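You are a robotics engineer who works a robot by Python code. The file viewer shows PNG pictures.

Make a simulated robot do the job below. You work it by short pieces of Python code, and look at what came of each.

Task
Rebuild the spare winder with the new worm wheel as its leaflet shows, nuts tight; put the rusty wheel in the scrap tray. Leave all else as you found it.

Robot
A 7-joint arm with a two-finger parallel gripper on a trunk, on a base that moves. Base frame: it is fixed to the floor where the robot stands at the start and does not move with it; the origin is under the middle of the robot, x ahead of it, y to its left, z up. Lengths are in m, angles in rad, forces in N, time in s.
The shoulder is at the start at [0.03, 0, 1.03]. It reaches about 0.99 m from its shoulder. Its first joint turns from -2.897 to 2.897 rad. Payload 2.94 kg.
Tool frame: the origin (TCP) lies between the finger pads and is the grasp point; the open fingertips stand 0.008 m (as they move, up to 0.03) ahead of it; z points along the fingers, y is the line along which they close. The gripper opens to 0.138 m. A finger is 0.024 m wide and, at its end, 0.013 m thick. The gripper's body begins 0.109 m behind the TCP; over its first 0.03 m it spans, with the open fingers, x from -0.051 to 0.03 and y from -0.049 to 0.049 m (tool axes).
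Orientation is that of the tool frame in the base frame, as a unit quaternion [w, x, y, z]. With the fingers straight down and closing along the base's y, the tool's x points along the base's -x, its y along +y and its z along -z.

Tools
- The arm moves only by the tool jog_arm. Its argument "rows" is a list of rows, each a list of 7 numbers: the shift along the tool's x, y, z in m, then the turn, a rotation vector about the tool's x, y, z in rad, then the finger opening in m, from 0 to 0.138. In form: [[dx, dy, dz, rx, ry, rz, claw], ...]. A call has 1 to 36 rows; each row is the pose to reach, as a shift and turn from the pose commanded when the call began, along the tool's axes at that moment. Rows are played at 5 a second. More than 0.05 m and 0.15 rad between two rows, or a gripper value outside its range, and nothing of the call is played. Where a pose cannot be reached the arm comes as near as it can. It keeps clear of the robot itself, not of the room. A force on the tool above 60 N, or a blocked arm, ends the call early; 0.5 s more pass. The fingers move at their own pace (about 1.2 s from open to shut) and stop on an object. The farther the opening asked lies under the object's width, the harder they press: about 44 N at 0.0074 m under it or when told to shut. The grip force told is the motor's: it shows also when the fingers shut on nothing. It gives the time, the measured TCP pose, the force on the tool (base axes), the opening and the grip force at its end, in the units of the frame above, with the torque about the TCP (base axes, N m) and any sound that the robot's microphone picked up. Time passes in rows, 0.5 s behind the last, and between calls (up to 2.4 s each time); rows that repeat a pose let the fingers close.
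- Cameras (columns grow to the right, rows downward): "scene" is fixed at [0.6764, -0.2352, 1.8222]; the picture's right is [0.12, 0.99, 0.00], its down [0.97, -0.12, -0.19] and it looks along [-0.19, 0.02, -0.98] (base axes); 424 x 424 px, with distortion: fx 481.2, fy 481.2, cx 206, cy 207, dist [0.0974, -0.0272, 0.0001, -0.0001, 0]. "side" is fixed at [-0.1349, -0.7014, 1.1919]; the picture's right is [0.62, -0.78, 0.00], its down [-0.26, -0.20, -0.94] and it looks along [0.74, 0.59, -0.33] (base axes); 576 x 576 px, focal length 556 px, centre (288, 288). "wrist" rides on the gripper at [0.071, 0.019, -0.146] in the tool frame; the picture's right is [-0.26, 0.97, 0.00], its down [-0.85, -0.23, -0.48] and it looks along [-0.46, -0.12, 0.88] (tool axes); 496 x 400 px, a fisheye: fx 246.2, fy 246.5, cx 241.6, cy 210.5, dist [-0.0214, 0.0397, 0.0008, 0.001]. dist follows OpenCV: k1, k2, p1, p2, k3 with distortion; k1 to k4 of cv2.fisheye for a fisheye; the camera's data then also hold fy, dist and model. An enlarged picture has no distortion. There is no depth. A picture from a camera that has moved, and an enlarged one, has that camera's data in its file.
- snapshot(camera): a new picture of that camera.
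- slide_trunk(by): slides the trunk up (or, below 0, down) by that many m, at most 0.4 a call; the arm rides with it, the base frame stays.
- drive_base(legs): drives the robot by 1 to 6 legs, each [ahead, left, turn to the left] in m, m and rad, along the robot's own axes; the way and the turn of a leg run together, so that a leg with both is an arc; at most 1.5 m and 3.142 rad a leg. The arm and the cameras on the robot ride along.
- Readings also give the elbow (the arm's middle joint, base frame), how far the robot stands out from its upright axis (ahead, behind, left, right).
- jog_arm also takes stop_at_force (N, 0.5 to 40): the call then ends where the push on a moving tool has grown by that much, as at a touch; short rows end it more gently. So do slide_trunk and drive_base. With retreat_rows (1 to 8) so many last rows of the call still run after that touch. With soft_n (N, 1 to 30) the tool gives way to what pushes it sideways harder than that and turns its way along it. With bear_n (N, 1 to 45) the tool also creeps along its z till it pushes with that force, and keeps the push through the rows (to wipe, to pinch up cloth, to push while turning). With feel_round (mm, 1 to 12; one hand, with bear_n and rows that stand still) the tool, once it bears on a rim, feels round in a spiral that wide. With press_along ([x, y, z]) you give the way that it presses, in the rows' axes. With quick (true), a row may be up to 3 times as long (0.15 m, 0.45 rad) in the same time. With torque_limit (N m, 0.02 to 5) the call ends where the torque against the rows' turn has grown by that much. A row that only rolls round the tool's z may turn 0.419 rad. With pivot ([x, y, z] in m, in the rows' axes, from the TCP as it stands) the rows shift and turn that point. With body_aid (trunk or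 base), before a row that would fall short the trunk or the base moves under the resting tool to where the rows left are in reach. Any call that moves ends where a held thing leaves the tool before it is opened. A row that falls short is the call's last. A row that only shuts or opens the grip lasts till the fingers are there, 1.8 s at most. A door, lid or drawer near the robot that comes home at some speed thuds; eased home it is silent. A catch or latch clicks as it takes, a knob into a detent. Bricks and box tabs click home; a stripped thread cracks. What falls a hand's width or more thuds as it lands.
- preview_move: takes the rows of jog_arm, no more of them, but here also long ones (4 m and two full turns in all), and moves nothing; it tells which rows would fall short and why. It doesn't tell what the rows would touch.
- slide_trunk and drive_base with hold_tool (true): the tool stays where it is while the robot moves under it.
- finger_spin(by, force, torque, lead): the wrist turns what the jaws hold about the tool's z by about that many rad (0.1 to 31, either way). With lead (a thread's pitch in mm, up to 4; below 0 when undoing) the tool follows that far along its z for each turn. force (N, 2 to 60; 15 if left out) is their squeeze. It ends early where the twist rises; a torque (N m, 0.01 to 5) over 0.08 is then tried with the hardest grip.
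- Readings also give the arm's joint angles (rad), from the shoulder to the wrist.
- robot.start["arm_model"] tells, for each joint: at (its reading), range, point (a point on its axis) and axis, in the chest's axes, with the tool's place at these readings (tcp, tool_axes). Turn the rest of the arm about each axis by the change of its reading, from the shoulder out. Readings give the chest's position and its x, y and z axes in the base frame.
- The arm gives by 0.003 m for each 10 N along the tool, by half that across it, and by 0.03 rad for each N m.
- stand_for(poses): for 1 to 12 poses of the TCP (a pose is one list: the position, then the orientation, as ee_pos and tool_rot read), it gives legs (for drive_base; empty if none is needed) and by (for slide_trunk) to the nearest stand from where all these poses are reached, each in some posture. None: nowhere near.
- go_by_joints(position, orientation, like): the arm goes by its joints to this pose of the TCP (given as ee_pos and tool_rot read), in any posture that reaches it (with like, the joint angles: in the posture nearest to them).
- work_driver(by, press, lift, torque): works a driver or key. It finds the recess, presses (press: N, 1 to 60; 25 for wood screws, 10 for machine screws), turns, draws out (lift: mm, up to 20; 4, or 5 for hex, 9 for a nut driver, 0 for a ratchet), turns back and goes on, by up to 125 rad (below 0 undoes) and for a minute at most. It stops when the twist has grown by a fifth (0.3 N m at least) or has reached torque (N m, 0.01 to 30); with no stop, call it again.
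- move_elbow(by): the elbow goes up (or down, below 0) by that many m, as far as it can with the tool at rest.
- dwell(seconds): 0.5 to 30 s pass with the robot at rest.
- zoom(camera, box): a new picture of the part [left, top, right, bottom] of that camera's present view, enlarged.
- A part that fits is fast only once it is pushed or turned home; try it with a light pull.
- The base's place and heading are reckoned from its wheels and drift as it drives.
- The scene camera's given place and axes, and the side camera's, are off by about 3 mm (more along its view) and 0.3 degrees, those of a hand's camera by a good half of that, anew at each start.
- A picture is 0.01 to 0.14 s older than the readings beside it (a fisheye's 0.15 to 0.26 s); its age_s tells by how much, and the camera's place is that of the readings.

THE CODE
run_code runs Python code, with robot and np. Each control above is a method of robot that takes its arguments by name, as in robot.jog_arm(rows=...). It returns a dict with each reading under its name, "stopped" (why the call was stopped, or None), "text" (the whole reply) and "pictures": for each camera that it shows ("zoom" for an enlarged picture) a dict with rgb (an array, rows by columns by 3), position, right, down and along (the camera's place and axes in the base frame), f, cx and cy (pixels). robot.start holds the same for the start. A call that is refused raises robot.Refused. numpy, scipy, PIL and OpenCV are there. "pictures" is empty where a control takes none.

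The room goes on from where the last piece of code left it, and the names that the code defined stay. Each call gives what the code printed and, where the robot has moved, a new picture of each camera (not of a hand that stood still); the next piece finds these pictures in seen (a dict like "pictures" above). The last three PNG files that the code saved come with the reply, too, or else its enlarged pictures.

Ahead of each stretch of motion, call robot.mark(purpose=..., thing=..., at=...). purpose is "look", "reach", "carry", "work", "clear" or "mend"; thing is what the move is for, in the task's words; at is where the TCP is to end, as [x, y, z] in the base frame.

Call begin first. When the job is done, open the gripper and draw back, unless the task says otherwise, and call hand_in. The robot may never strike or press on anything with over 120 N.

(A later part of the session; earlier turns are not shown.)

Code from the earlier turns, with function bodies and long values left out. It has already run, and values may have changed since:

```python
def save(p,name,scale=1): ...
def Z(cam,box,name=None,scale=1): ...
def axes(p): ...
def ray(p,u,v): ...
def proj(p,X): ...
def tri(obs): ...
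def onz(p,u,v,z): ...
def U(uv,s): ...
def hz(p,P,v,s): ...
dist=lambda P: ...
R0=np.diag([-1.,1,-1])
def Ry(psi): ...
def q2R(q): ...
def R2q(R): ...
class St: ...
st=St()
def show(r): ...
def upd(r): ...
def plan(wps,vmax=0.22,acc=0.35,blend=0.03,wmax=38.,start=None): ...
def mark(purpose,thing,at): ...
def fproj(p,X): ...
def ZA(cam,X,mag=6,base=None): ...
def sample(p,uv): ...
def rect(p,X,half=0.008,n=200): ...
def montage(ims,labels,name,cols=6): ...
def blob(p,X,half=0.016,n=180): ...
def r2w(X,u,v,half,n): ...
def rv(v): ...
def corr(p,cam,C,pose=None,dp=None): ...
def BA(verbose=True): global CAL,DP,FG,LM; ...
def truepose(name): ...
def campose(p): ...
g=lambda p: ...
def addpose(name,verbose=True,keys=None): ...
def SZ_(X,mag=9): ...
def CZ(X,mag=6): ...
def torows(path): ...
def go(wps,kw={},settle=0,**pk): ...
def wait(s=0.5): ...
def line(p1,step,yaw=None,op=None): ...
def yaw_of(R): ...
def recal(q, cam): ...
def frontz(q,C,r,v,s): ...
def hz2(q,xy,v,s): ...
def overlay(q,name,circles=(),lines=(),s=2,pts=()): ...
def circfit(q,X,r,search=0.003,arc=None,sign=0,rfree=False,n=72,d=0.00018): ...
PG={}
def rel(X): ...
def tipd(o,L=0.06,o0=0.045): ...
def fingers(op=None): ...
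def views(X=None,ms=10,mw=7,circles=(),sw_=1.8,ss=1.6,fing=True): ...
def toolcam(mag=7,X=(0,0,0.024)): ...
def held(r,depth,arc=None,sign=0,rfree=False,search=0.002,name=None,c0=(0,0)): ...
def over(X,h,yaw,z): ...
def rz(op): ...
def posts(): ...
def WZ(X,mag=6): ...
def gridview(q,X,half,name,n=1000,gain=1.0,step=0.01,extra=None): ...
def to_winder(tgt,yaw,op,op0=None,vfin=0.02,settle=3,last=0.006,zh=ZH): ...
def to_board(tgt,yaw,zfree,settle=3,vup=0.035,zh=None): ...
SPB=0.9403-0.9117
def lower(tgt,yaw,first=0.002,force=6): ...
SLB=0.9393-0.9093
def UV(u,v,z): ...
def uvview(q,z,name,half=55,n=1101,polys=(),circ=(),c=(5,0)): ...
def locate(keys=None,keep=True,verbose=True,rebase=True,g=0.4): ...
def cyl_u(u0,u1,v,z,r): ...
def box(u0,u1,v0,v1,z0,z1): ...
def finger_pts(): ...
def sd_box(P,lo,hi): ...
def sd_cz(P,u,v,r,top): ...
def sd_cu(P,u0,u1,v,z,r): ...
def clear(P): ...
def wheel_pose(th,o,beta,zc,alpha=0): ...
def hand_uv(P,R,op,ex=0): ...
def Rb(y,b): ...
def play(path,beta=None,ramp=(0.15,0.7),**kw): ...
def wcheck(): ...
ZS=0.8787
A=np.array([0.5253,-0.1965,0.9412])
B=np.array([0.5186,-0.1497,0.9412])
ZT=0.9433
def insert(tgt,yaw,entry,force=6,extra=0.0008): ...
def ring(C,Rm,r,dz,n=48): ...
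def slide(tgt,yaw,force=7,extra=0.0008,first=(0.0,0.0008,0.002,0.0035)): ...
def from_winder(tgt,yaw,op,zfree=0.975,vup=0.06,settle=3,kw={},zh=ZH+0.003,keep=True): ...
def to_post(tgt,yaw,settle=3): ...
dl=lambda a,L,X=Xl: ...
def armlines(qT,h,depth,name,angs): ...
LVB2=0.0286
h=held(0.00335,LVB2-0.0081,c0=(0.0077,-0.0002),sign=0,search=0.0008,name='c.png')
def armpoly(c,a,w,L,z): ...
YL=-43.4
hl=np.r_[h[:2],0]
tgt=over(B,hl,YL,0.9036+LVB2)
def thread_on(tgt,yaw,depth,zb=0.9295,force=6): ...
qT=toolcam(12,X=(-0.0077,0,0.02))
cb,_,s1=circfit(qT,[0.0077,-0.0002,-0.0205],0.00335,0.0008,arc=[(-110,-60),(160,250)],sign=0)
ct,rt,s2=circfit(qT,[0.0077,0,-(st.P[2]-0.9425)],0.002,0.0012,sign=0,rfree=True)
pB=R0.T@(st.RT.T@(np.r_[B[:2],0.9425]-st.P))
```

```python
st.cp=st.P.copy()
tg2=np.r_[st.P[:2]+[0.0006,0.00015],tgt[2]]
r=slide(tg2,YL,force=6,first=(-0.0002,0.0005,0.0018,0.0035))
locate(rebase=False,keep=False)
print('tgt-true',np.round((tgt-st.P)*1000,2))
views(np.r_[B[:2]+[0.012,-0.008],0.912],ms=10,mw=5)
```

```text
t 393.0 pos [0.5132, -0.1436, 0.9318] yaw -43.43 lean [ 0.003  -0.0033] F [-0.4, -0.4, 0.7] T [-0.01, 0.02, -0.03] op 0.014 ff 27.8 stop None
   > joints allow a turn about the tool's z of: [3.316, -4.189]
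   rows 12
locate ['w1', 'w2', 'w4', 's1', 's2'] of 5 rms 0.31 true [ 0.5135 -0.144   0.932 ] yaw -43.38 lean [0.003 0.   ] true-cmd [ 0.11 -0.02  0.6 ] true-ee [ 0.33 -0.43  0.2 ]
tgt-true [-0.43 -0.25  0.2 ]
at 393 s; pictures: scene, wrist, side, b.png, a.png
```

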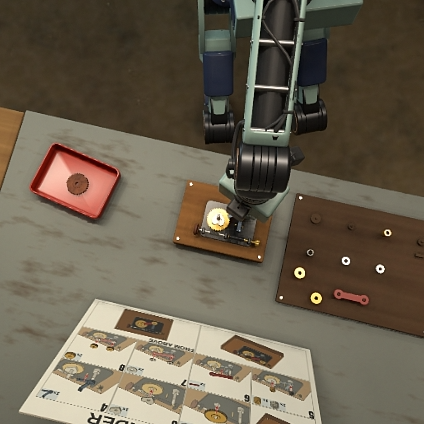

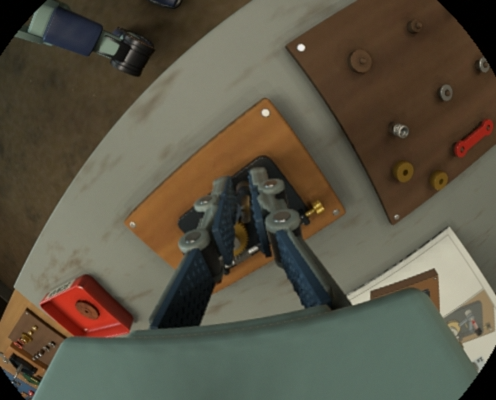

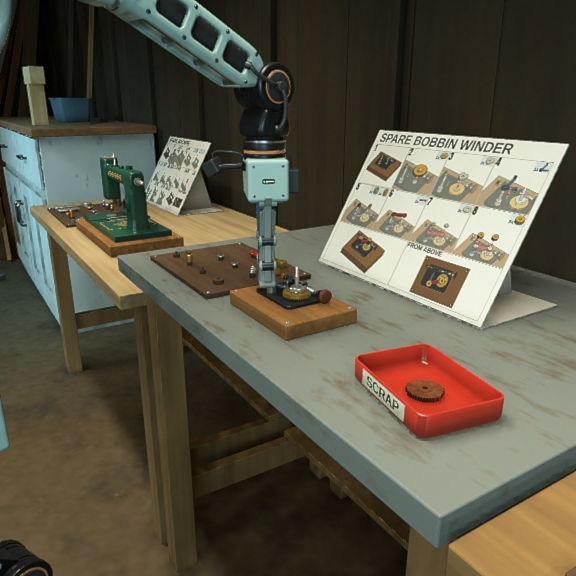

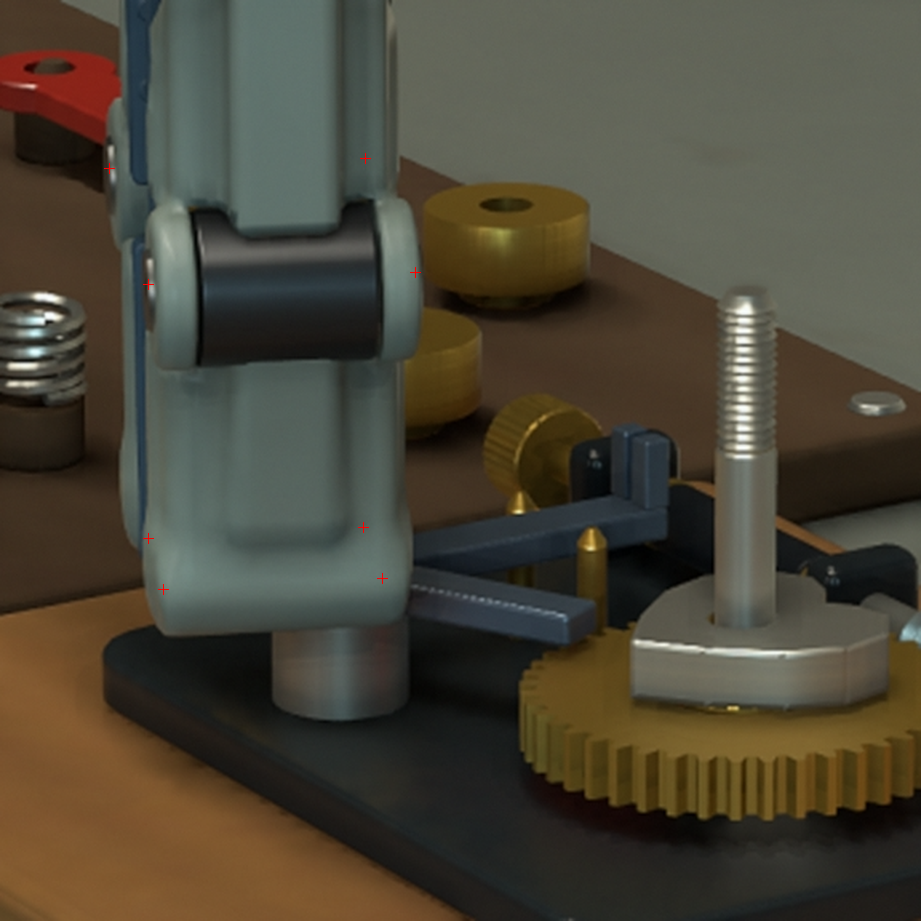

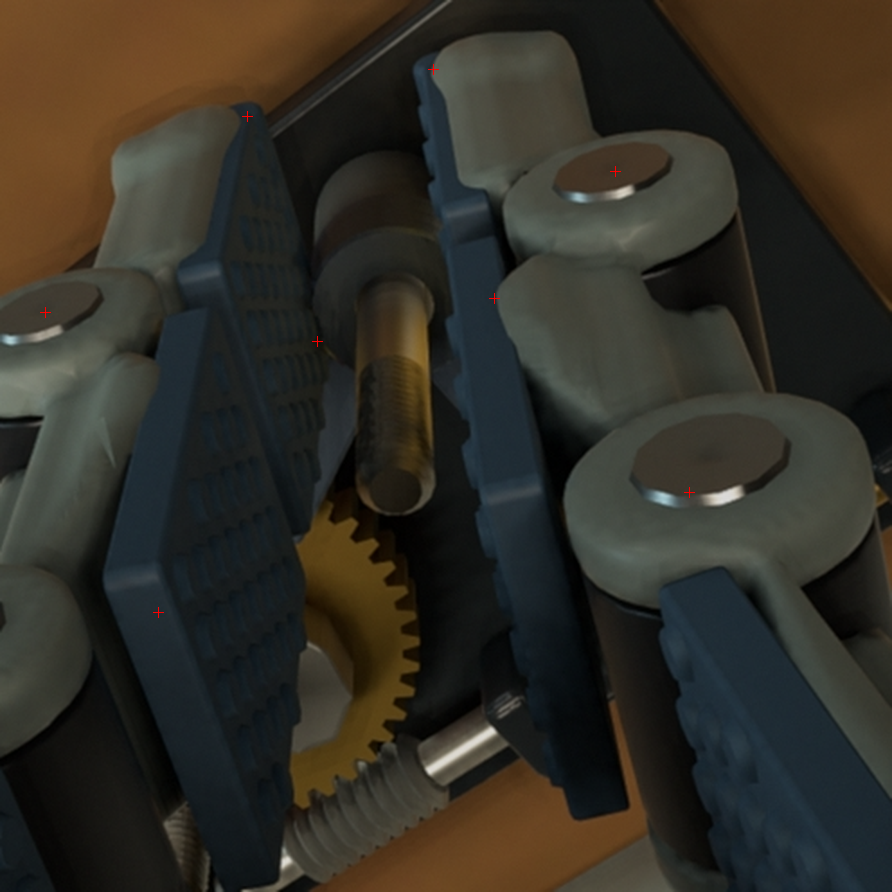

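```python
Xs=np.r_[PG['q1'][:2],0.8885]
q=CZ(Xs,12);cs,rs,s_=circfit(q,Xs,0.0055,0.002,sign=1,rfree=True);print('spring',cs,rs,s_)
overlay(q,'a.png',[(cs,rs)],s=2)
q=SZ_(Xs,16);overlay(q,'b.png',[(cs,0.0058),(np.r_[PG['q1'][:2],ZS],0.006,(255,0,0))],s=1.5)
Xv=np.r_[PG['p2'][:2],ZS+0.0135]
q=CZ(Xv,8);cv,rv_,s_=circfit(q,Xv,0.0065,0.002,sign=1,rfree=True);print('sleeve',cv,rv_,s_)
```

```text
spring [ 0.6084 -0.0272  0.8885] 0.005699999999999999 10.471045530967174
sleeve [0.5878 0.1236 0.8922] 0.0062 10.250460104467303
at 393 s; pictures: a.png, b.png
```

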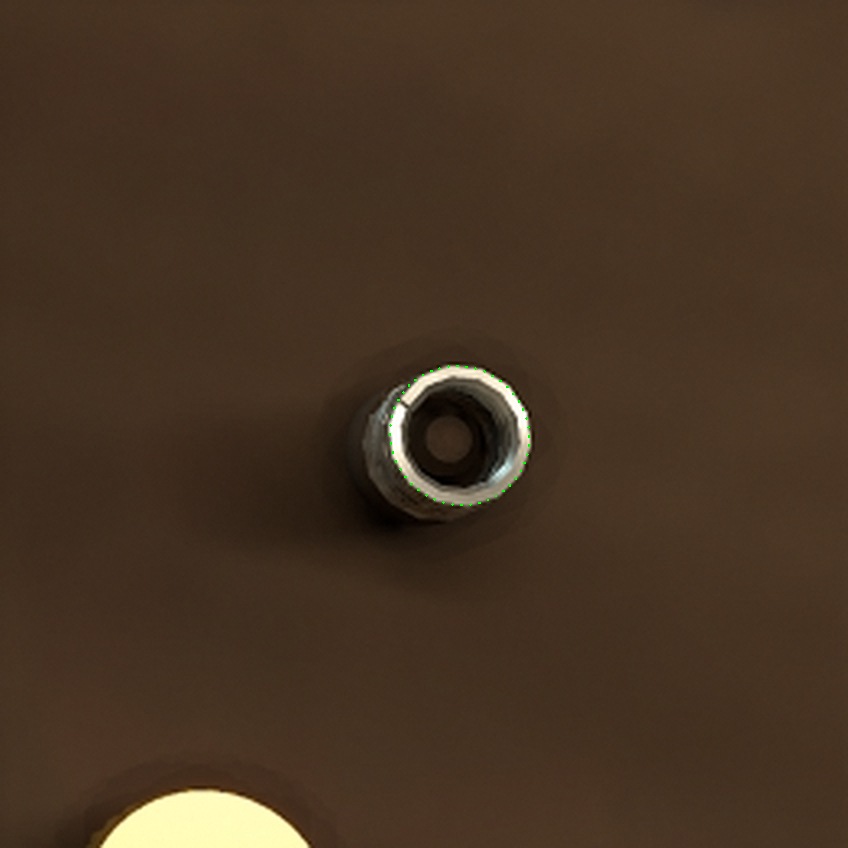

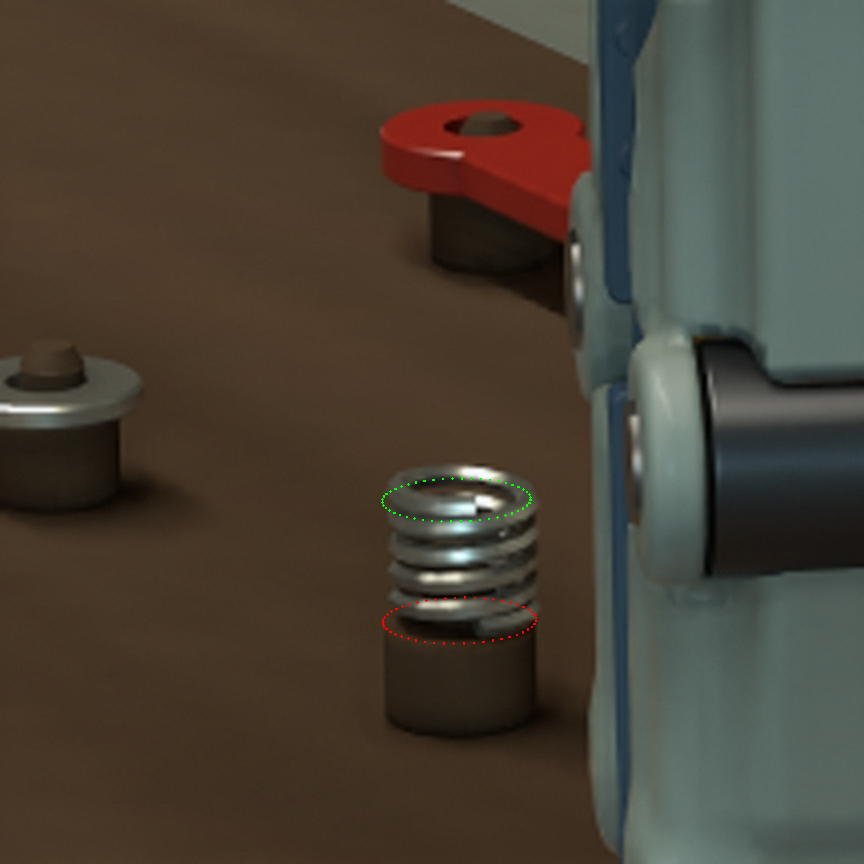

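```python
mark('clear','lever',st.cp+[0,0,0.045])
play([(st.cp+[0,0,0.0007],YL,0.021)])
YS=20.;XS=np.array([0.6086,-0.0274])
gs=np.r_[XS,ZS+SPB]
mark('reach','spring',gs)
r=from_winder(gs+[0,0,0.0015],YS,0.021)
locate()
h=held(0.0057,st.P[2]-0.8893,sign=0,name='c.png',search=0.0025)
print('spring in base',st.P+st.RT@h)
views(np.r_[XS,0.885],ms=12,mw=5,circles=[(np.r_[XS,0.8893],0.0058)])
```

```text
t 393.6 pos [0.5132, -0.1435, 0.9317] yaw -43.43 lean [ 0.003  -0.0033] F [-0.3, 0.1, 0.6] T [-0.01, 0.02, 0.02] op 0.0212 ff 0.0 stop None
   > joints allow a turn about the tool's z of: [3.316, -4.189]
   rows 1
t 397.7 pos [0.6089, -0.0277, 0.9091] yaw 19.81 lean [-0.0043  0.0013] F [-0.9, 0.3, -0.6] T [0.02, 0.03, 0.01] op 0.0212 ff 0.1 stop None
   > mean force: [0.03, 0.04, -0.27]
   > joints allow a turn about the tool's z of: [3.84, -3.142]
   rows 20
locate ['w2', 'w4', 's1', 's2', 's4'] of 5 rms 0.16 true [ 0.6089 -0.0269  0.9087] yaw 19.81 lean [-0.0048  0.0019] true-cmd [ 0.32  0.5  -0.13] true-ee [ 0.02  0.8  -0.43]
held centre in the tool, mm [ 0.25 -0.58 19.37] r 5.7
spring in base [ 0.6088 -0.0275  0.8893]
at 398 s; pictures: scene, wrist, side, c.png, b.png, a.png
```

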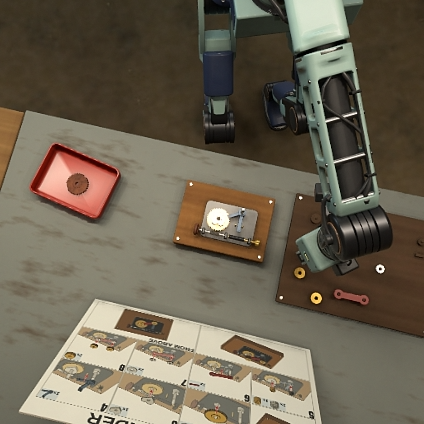

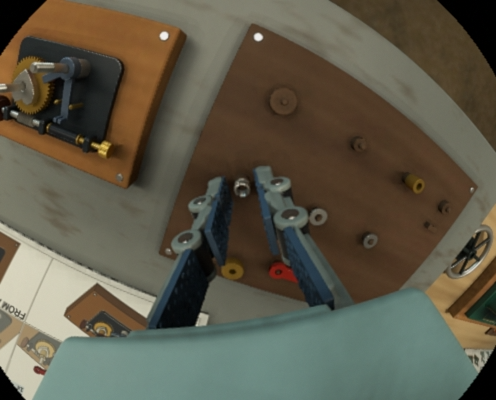

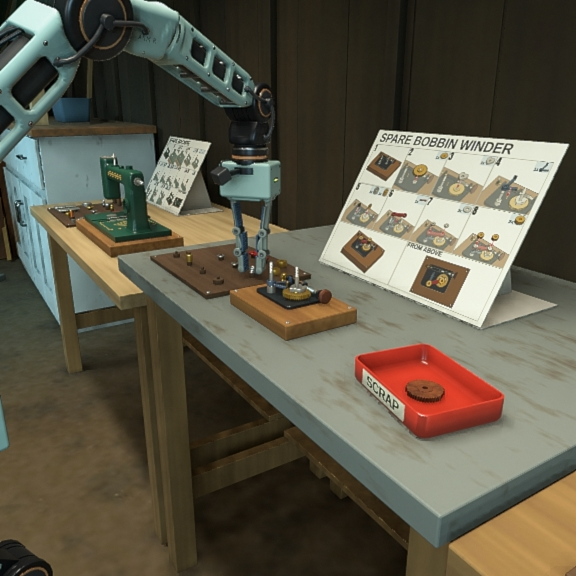

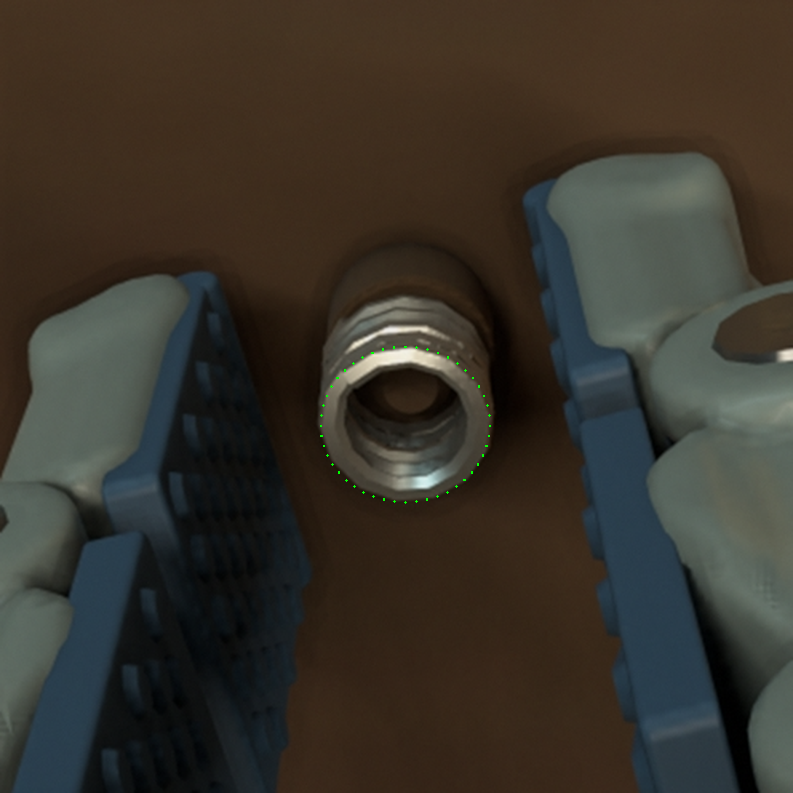

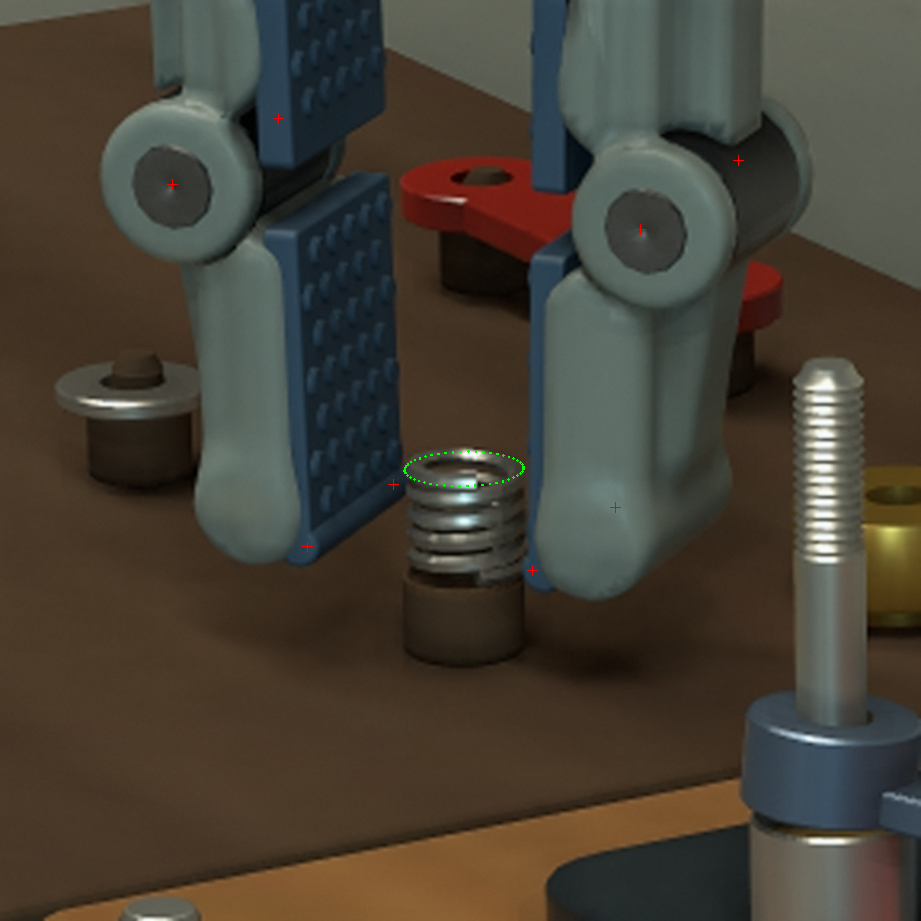

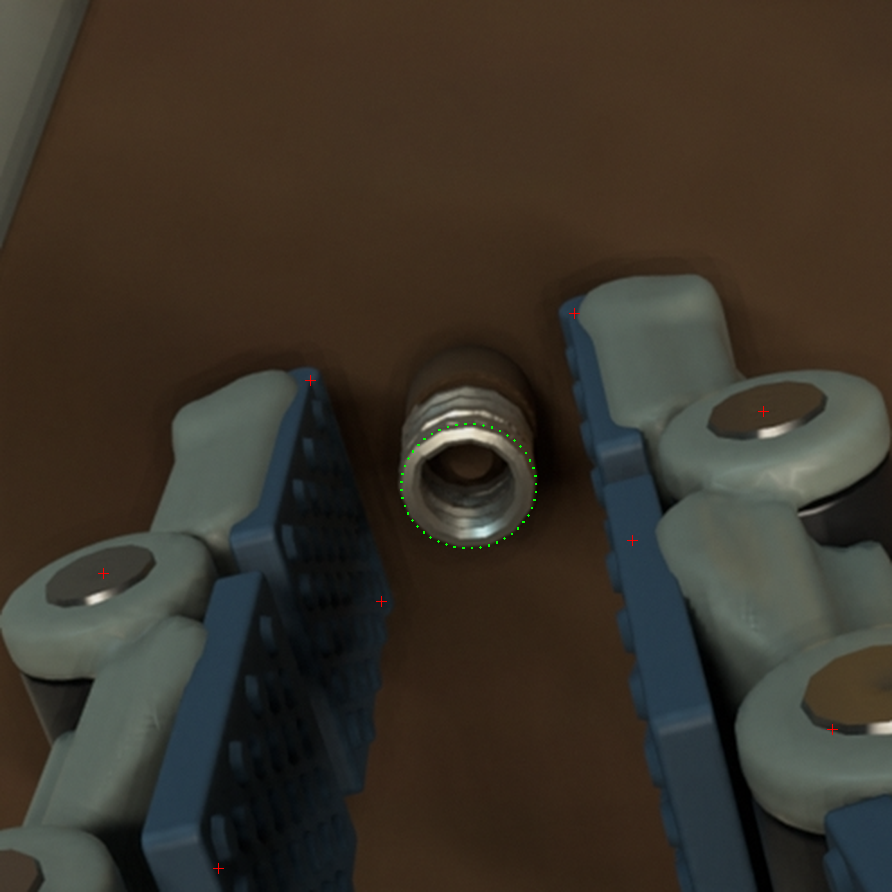

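```python
gs=np.array([0.6088,-0.0275,ZS+SPB])
mark('reach','spring',gs)
r=play([(gs,YS,0.021),(gs,YS,0.0082),(gs,YS,0.0082)])
locate(rebase=False,keep=False)
SPB2=st.P[2]-ZS;print(SPB2)
assert 0.0100<r['opening']<0.0130 and r['finger_force']>8
mark('carry','spring',np.r_[B[:2],0.9117+SPB2])
r=to_post(np.r_[B[:2],ZT+SPB2+0.004],YS)
locate()
h=held(0.0057,SPB2-0.0106,sign=0,name='c.png',search=0.0015)
hc=st.P+st.RT@np.r_[h[:2],SPB2]
print('post-bore',np.round((np.r_[B[:2],ZT]-hc)*1000,2))
views(np.r_[B[:2],0.947],ms=14,mw=6,circles=[(hc,0.0058)])
```

```text
t 398.8 pos [0.6087, -0.0272, 0.9078] yaw 20.39 lean [0.0059 0.0011] F [-0.8, 0.2, 0.3] T [0.0, 0.0, -0.02] op 0.0114 ff 20.6 stop None
   > joints allow a turn about the tool's z of: [3.84, -3.142]
   rows 3
locate ['w2', 'w4', 's1', 's2', 's4'] of 5 rms 0.31 true [ 0.6087 -0.0277  0.9072] yaw 20.32 lean [-0.0035  0.0021] true-cmd [-0.09 -0.22 -0.08] true-ee [ 0.01 -0.52 -0.58]
0.028517724747206485
t 401.7 pos [0.5184, -0.15, 0.9761] yaw 20.39 lean [0.0059 0.0011] F [0.2, -0.2, 0.8] T [-0.01, -0.01, -0.03] op 0.0114 ff 21.0 stop None
   > mean force: [0.19, -0.04, -0.06]
   > joints allow a turn about the tool's z of: [3.84, -3.142]
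   rows 14
locate ['w1', 'w2', 'w3', 's1', 's2', 's4'] of 6 rms 0.16 true [ 0.5182 -0.1502  0.9753] yaw 20.31 lean [0.0034 0.0011] true-cmd [-0.4  -0.48 -0.53] true-ee [-0.2  -0.18 -0.82]
held centre in the tool, mm [ 0.27 -0.25 17.92] r 5.7
post-bore [ 0.48  0.78 -3.46]
at 402 s; pictures: scene, wrist, side, c.png, b.png, a.png
```

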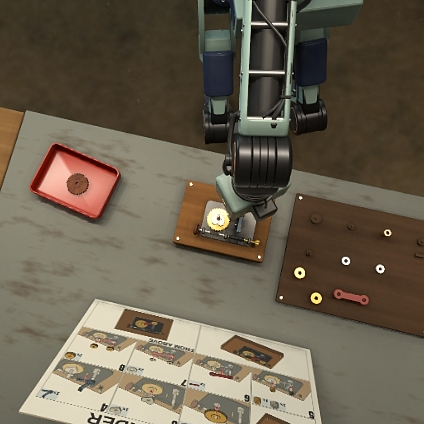

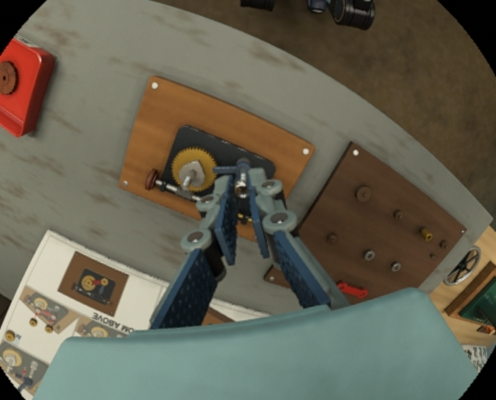

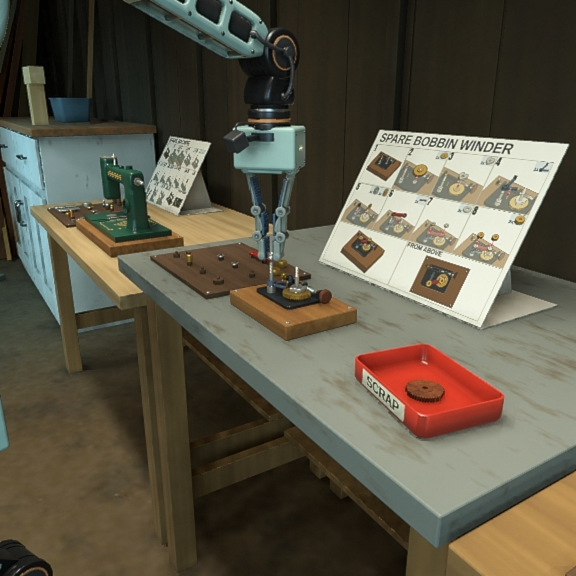

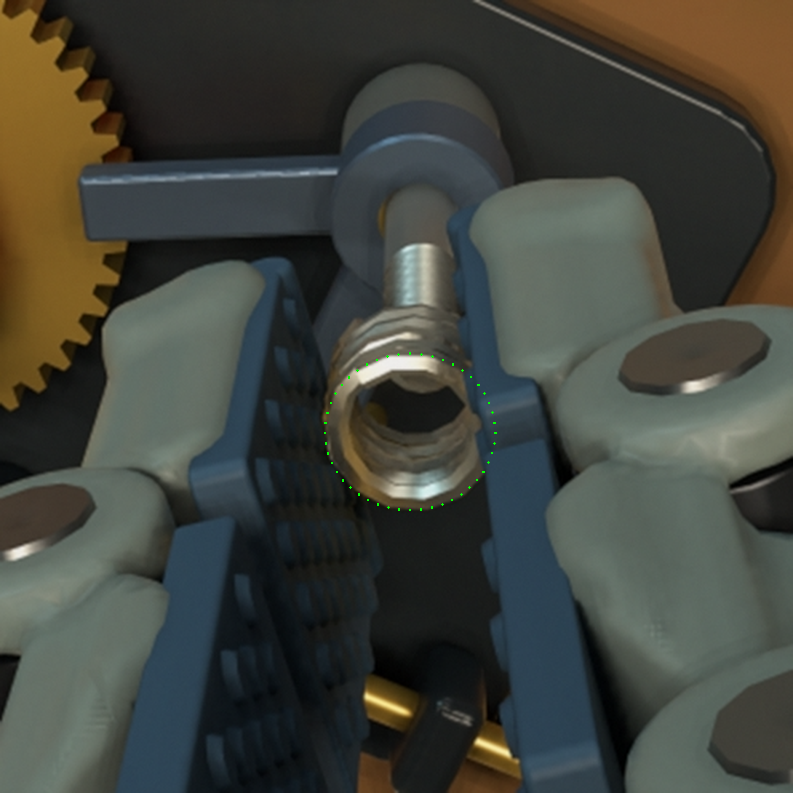

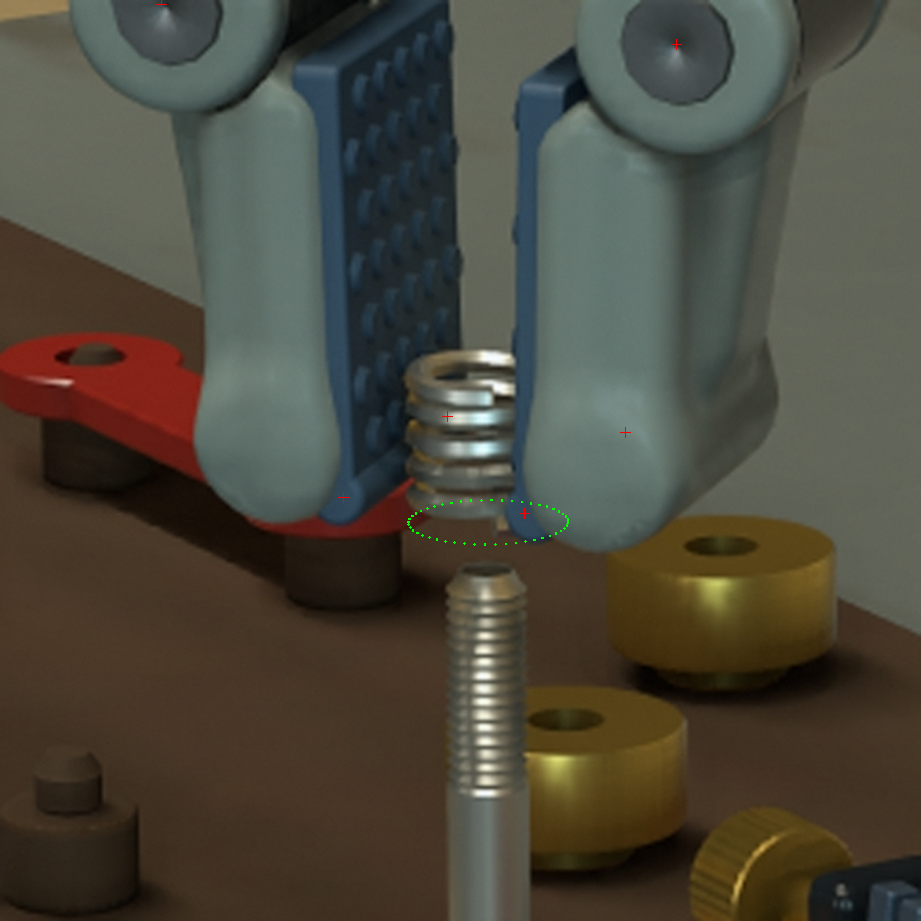

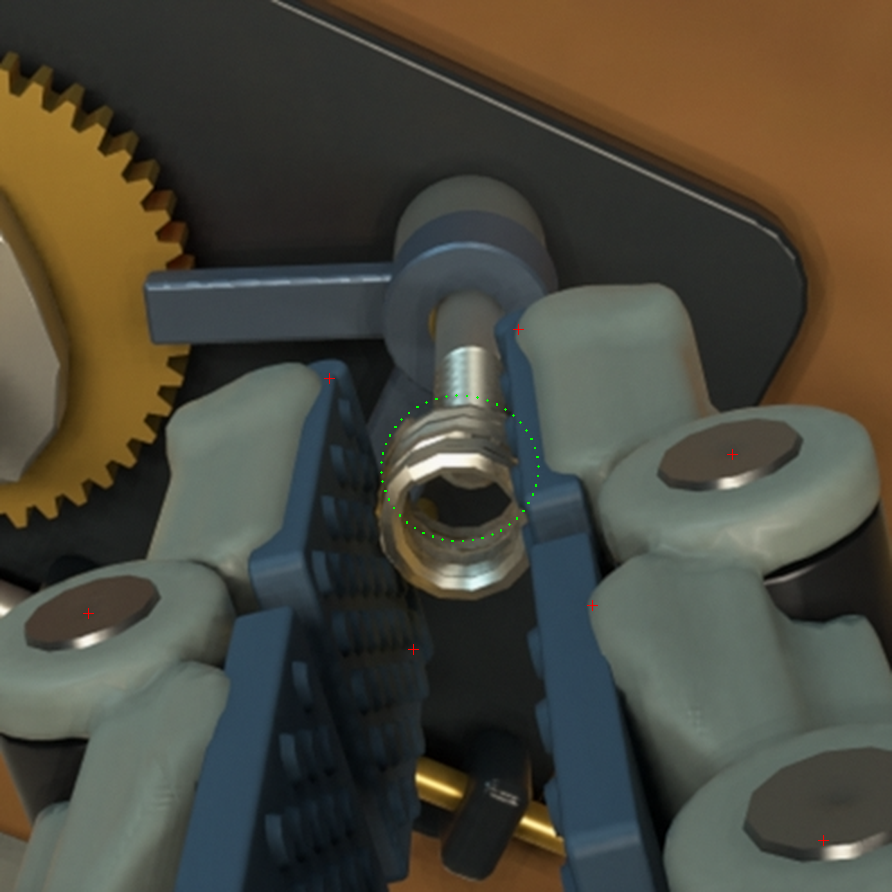

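```python
B2=B+np.array([0.0002,0.00015,0])
tgt=over(B2,np.r_[0,h[1],0],YS,0.9117+SPB2)
mark('carry','spring',tgt)
r=insert(tgt,YS,ZT+SPB2,force=5,extra=0.0004)
locate(rebase=False,keep=False)
print('tgt-true',np.round((tgt-st.P)*1000,2))
views(np.r_[B[:2],0.918],ms=12,mw=6)
```

```text
t 405.3 pos [0.5197, -0.1476, 0.9403] yaw 19.92 lean [ 0.0043 -0.0013] F [-0.7, -0.3, 0.2] T [0.0, -0.01, 0.0] op 0.0114 ff 20.9 stop None
   > joints allow a turn about the tool's z of: [4.363, -3.142]
   rows 17
locate ['w1', 'w2', 'w3', 's1', 's2', 's4'] of 6 rms 0.28 true [ 0.5194 -0.1492  0.9407] yaw 19.81 lean [0.0035 0.0008] true-cmd [0.66 0.1  0.91] true-ee [-0.33 -1.61  0.43]
tgt-true [-0.66 -0.1  -0.51]
at 405 s; pictures: scene, wrist, side, b.png, a.png
```

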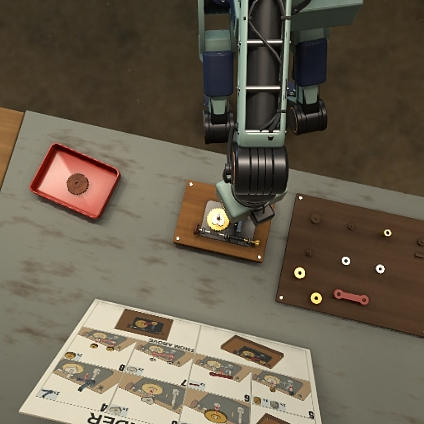

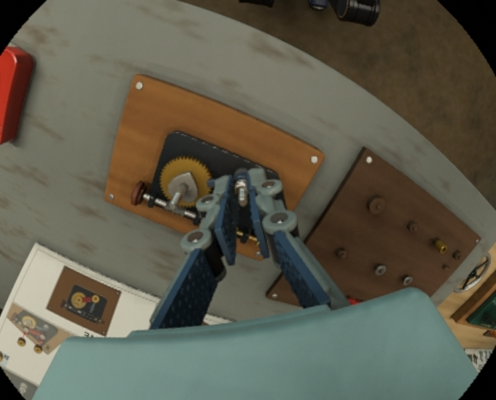

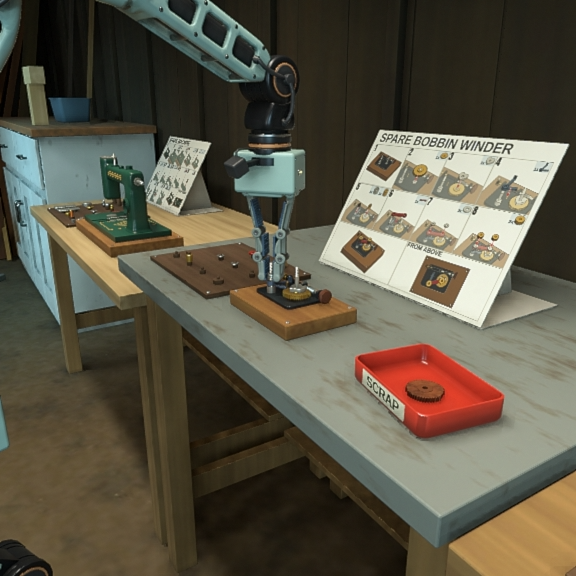

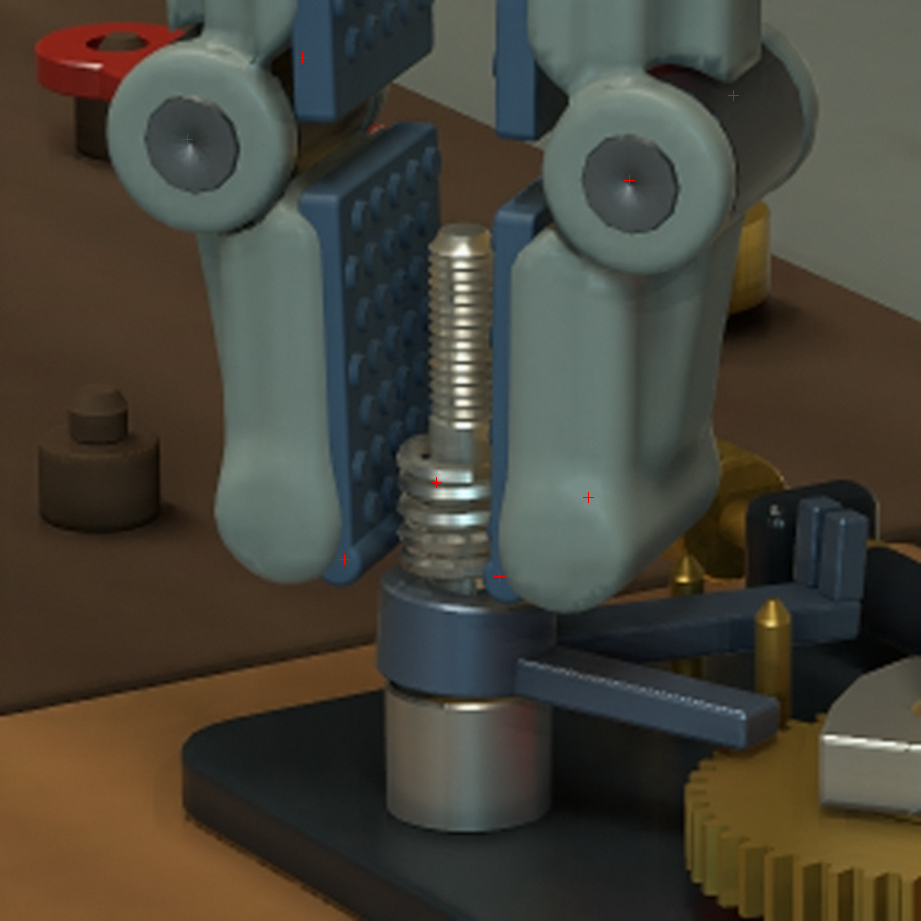

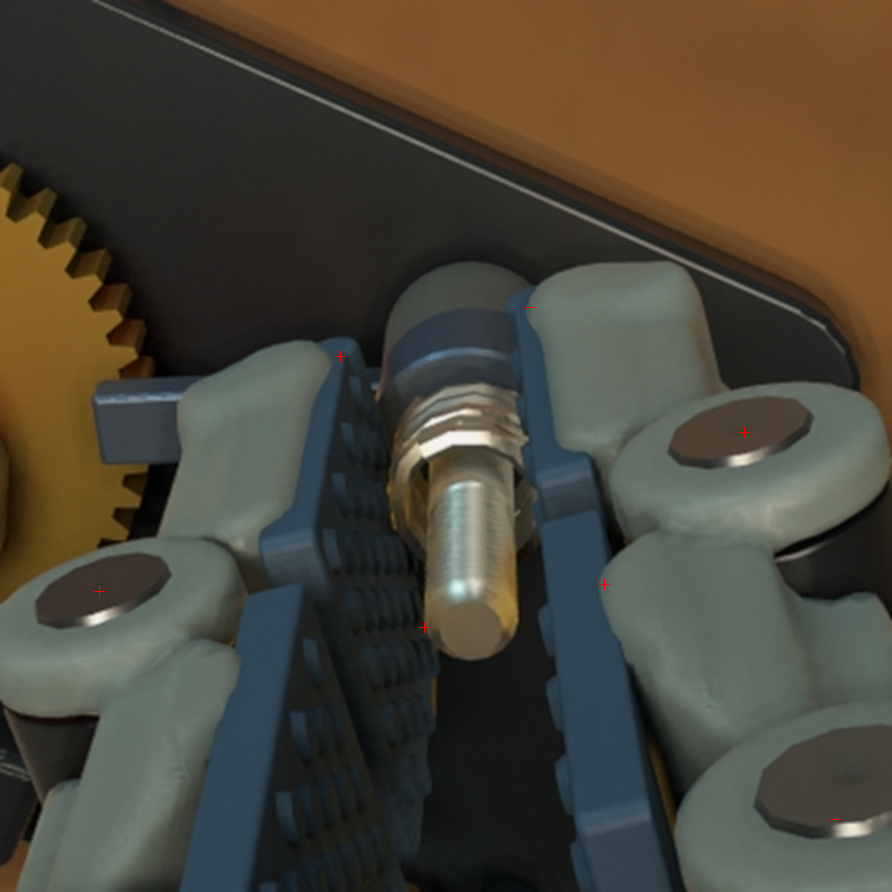

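```python
mark('clear','spring',st.cp+[0,0,0.04])
play([(st.cp+[0,0,0.0004],YS,0.019)])
XV=np.array([0.5878,0.1235])
gv=np.r_[XV,ZS+SLB]
mark('reach','sleeve',gv)
r=from_winder(gv+[0,0,0.0015],YS,0.022)
locate()
h=held(0.0063,st.P[2]-(ZS+0.0135),sign=0,name='c.png',search=0.0025)
h=held(0.00335,st.P[2]-(ZS+0.0135),sign=0,name='c.png',search=0.001,c0=(-h[0],h[1]))
print('sleeve in base',st.P+st.RT@h)
views(np.r_[XV,0.887],ms=12,mw=5,circles=[(np.r_[XV,ZS+0.0135],0.0065)])
```

```text
t 406.2 pos [0.5197, -0.1476, 0.9403] yaw 19.92 lean [-0.0043  0.0013] F [0.6, 0.0, -0.1] T [0.01, -0.01, -0.01] op 0.0185 ff 0.0 stop None
   > joints allow a turn about the tool's z of: [4.363, -3.142]
   rows 1
t 409.9 pos [0.5873, 0.1234, 0.9102] yaw 19.81 lean [0. 0.] F [0.5, 0.5, -0.3] T [-0.01, 0.01, 0.04] op 0.0216 ff 0.1 stop None
   > mean force: [-0.08, 0.07, -0.32]
   > joints allow a turn about the tool's z of: [3.665, -3.491]
   rows 18
locate ['s1', 's2', 's4'] of 3 rms 0.28 true [0.5874 0.1232 0.91  ] yaw 19.73 lean [0.     0.0011] true-cmd [-0.44 -0.27 -0.17] true-ee [ 0.06 -0.17 -0.17]
held centre in the tool, mm [-1.   -0.08 17.83] r 6.3
held centre in the tool, mm [-0.85 -0.18 17.83] r 3.35
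sleeve in base [0.5882 0.1234 0.8922]
at 410 s; pictures: scene, wrist, side, c.png, b.png, a.png
```

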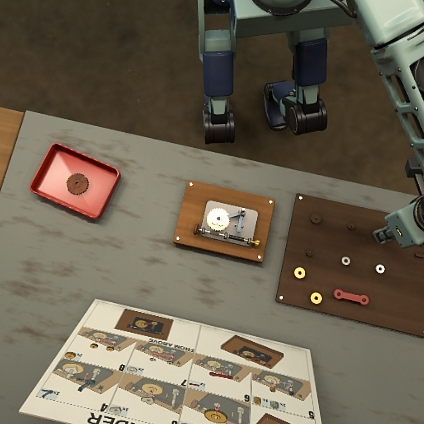

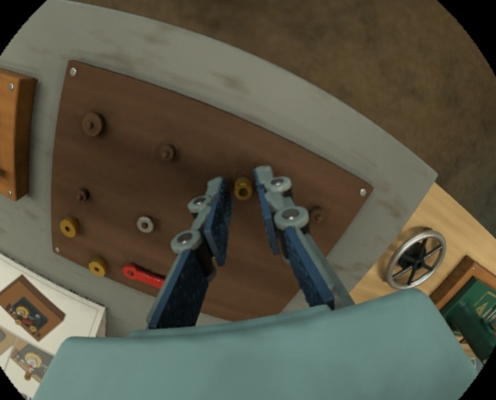

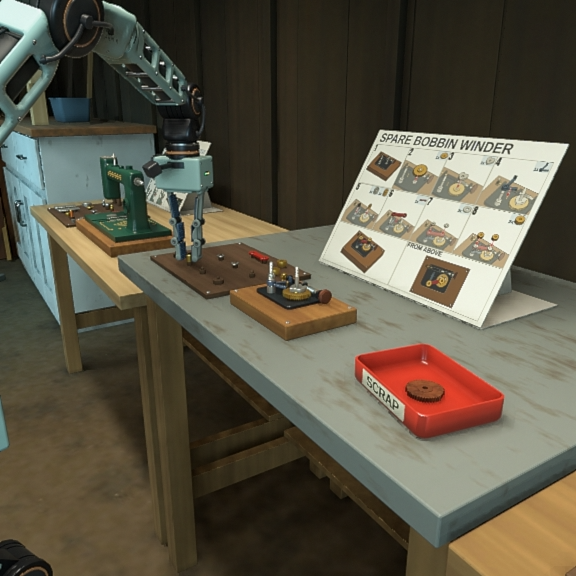

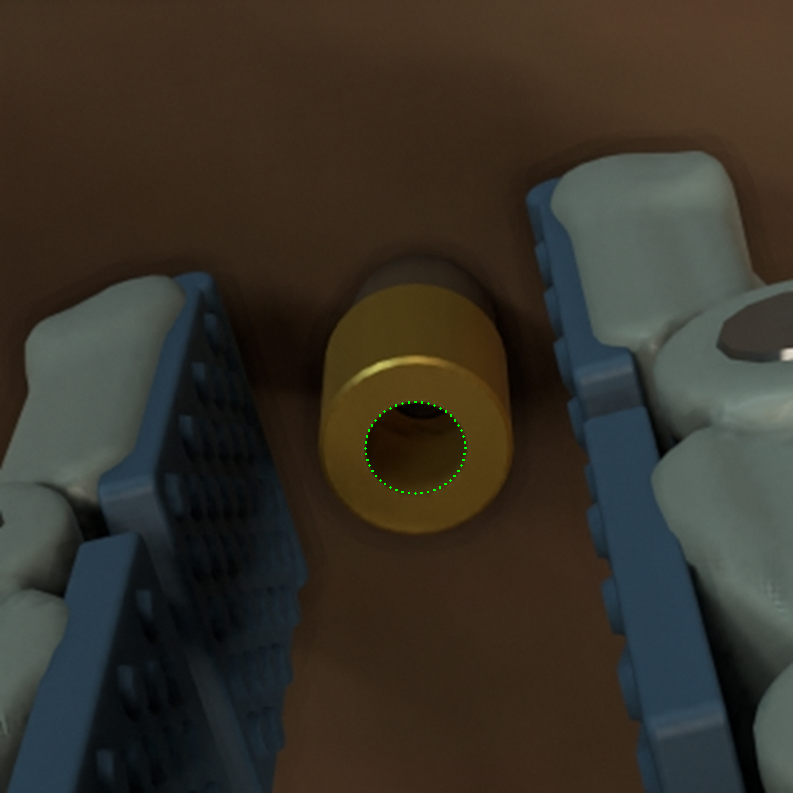

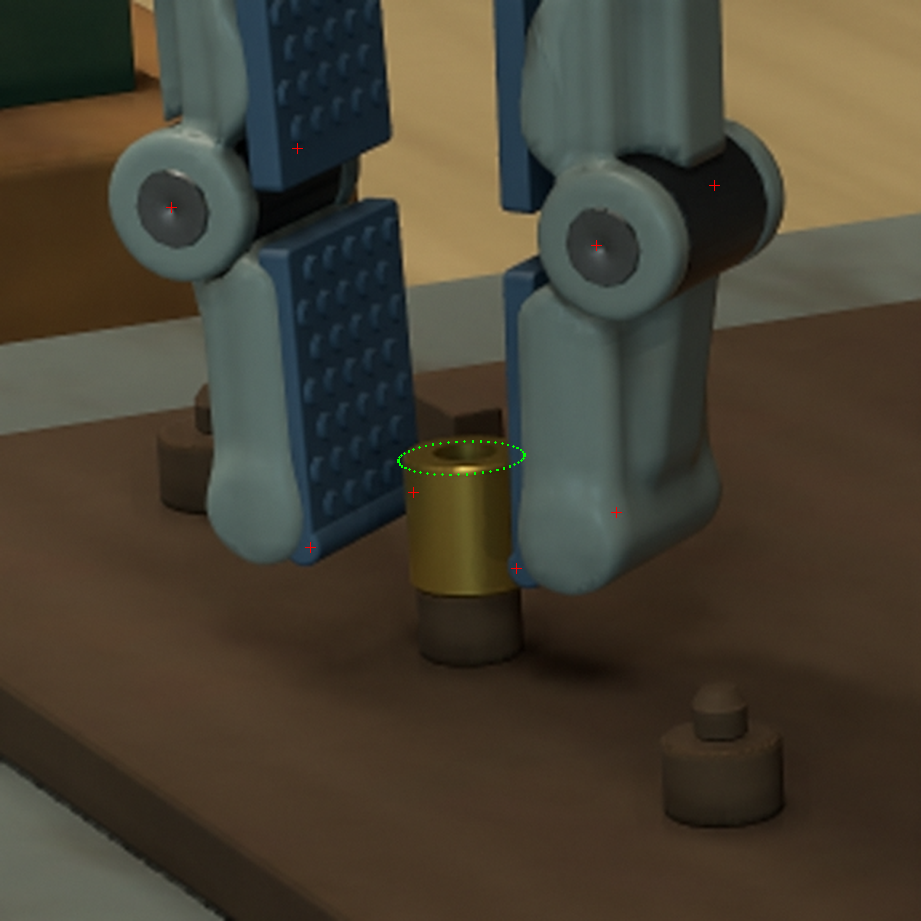

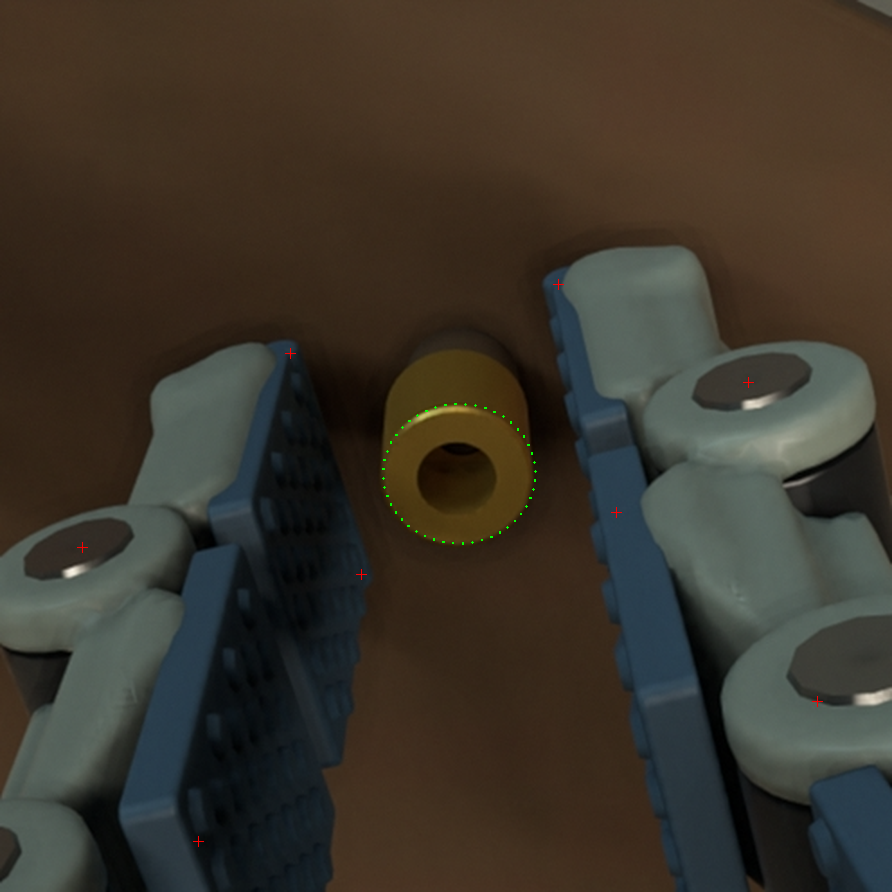

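```python
gv=np.array([0.5881,0.1234,ZS+SLB-0.0002])
mark('reach','sleeve',gv)
r=play([(gv,YS,0.022),(gv,YS,0.0095),(gv,YS,0.0095)])
locate(rebase=False,keep=False)
SLB2=st.P[2]-ZS;print(SLB2)
assert 0.0115<r['opening']<0.0140 and r['finger_force']>8
mark('carry','sleeve',np.r_[A[:2],0.9093+SLB2])
r=to_post(np.r_[A[:2],ZT+SLB2+0.004],YS)
locate()
h=held(0.00335,SLB2-0.0136,sign=0,name='c.png',search=0.001)
hc=st.P+st.RT@np.r_[h[:2],SLB2]
print('post-bore',np.round((np.r_[A[:2],ZT]-hc)*1000,2))
views(np.r_[A[:2],0.947],ms=14,mw=6,circles=[(hc,0.0064),(np.r_[A[:2],0.9425],0.002,(255,0,255))])
```

```text
t 410.8 pos [0.5873, 0.124, 0.9095] yaw 20.28 lean [0. 0.] F [-0.2, -1.0, -0.3] T [0.03, -0.02, 0.02] op 0.0119 ff 17.3 stop None
   > joints allow a turn about the tool's z of: [3.665, -3.491]
   rows 3
locate ['s1', 's2', 's4'] of 3 rms 0.29 true [0.5883 0.124  0.909 ] yaw 20.29 lean [0.0007 0.0028] true-cmd [0.18 0.6  0.47] true-ee [ 0.98 -0.   -0.53]
0.0302685675306138
t 414.5 pos [0.5263, -0.1959, 0.9795] yaw 20.39 lean [-0.0009 -0.0063] F [1.0, -0.1, -0.4] T [0.0, 0.0, 0.01] op 0.0119 ff 16.7 stop None
   > mean force: [0.01, -0.21, -0.13]
   > joints allow a turn about the tool's z of: [3.84, -2.967]
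   rows 18
locate ['w1', 'w2', 'w3', 's1', 's4'] of 5 rms 0.11 true [ 0.5266 -0.1966  0.9783] yaw 20.25 lean [-0.0007 -0.0036] true-cmd [ 1.27 -0.12  0.76] true-ee [ 0.27 -0.72 -1.17]
held centre in the tool, mm [ 0.35 -0.32 16.67] r 3.35
post-bore [-1.03  0.65 -4.76]
at 415 s; pictures: scene, wrist, side, c.png, b.png, a.png
```

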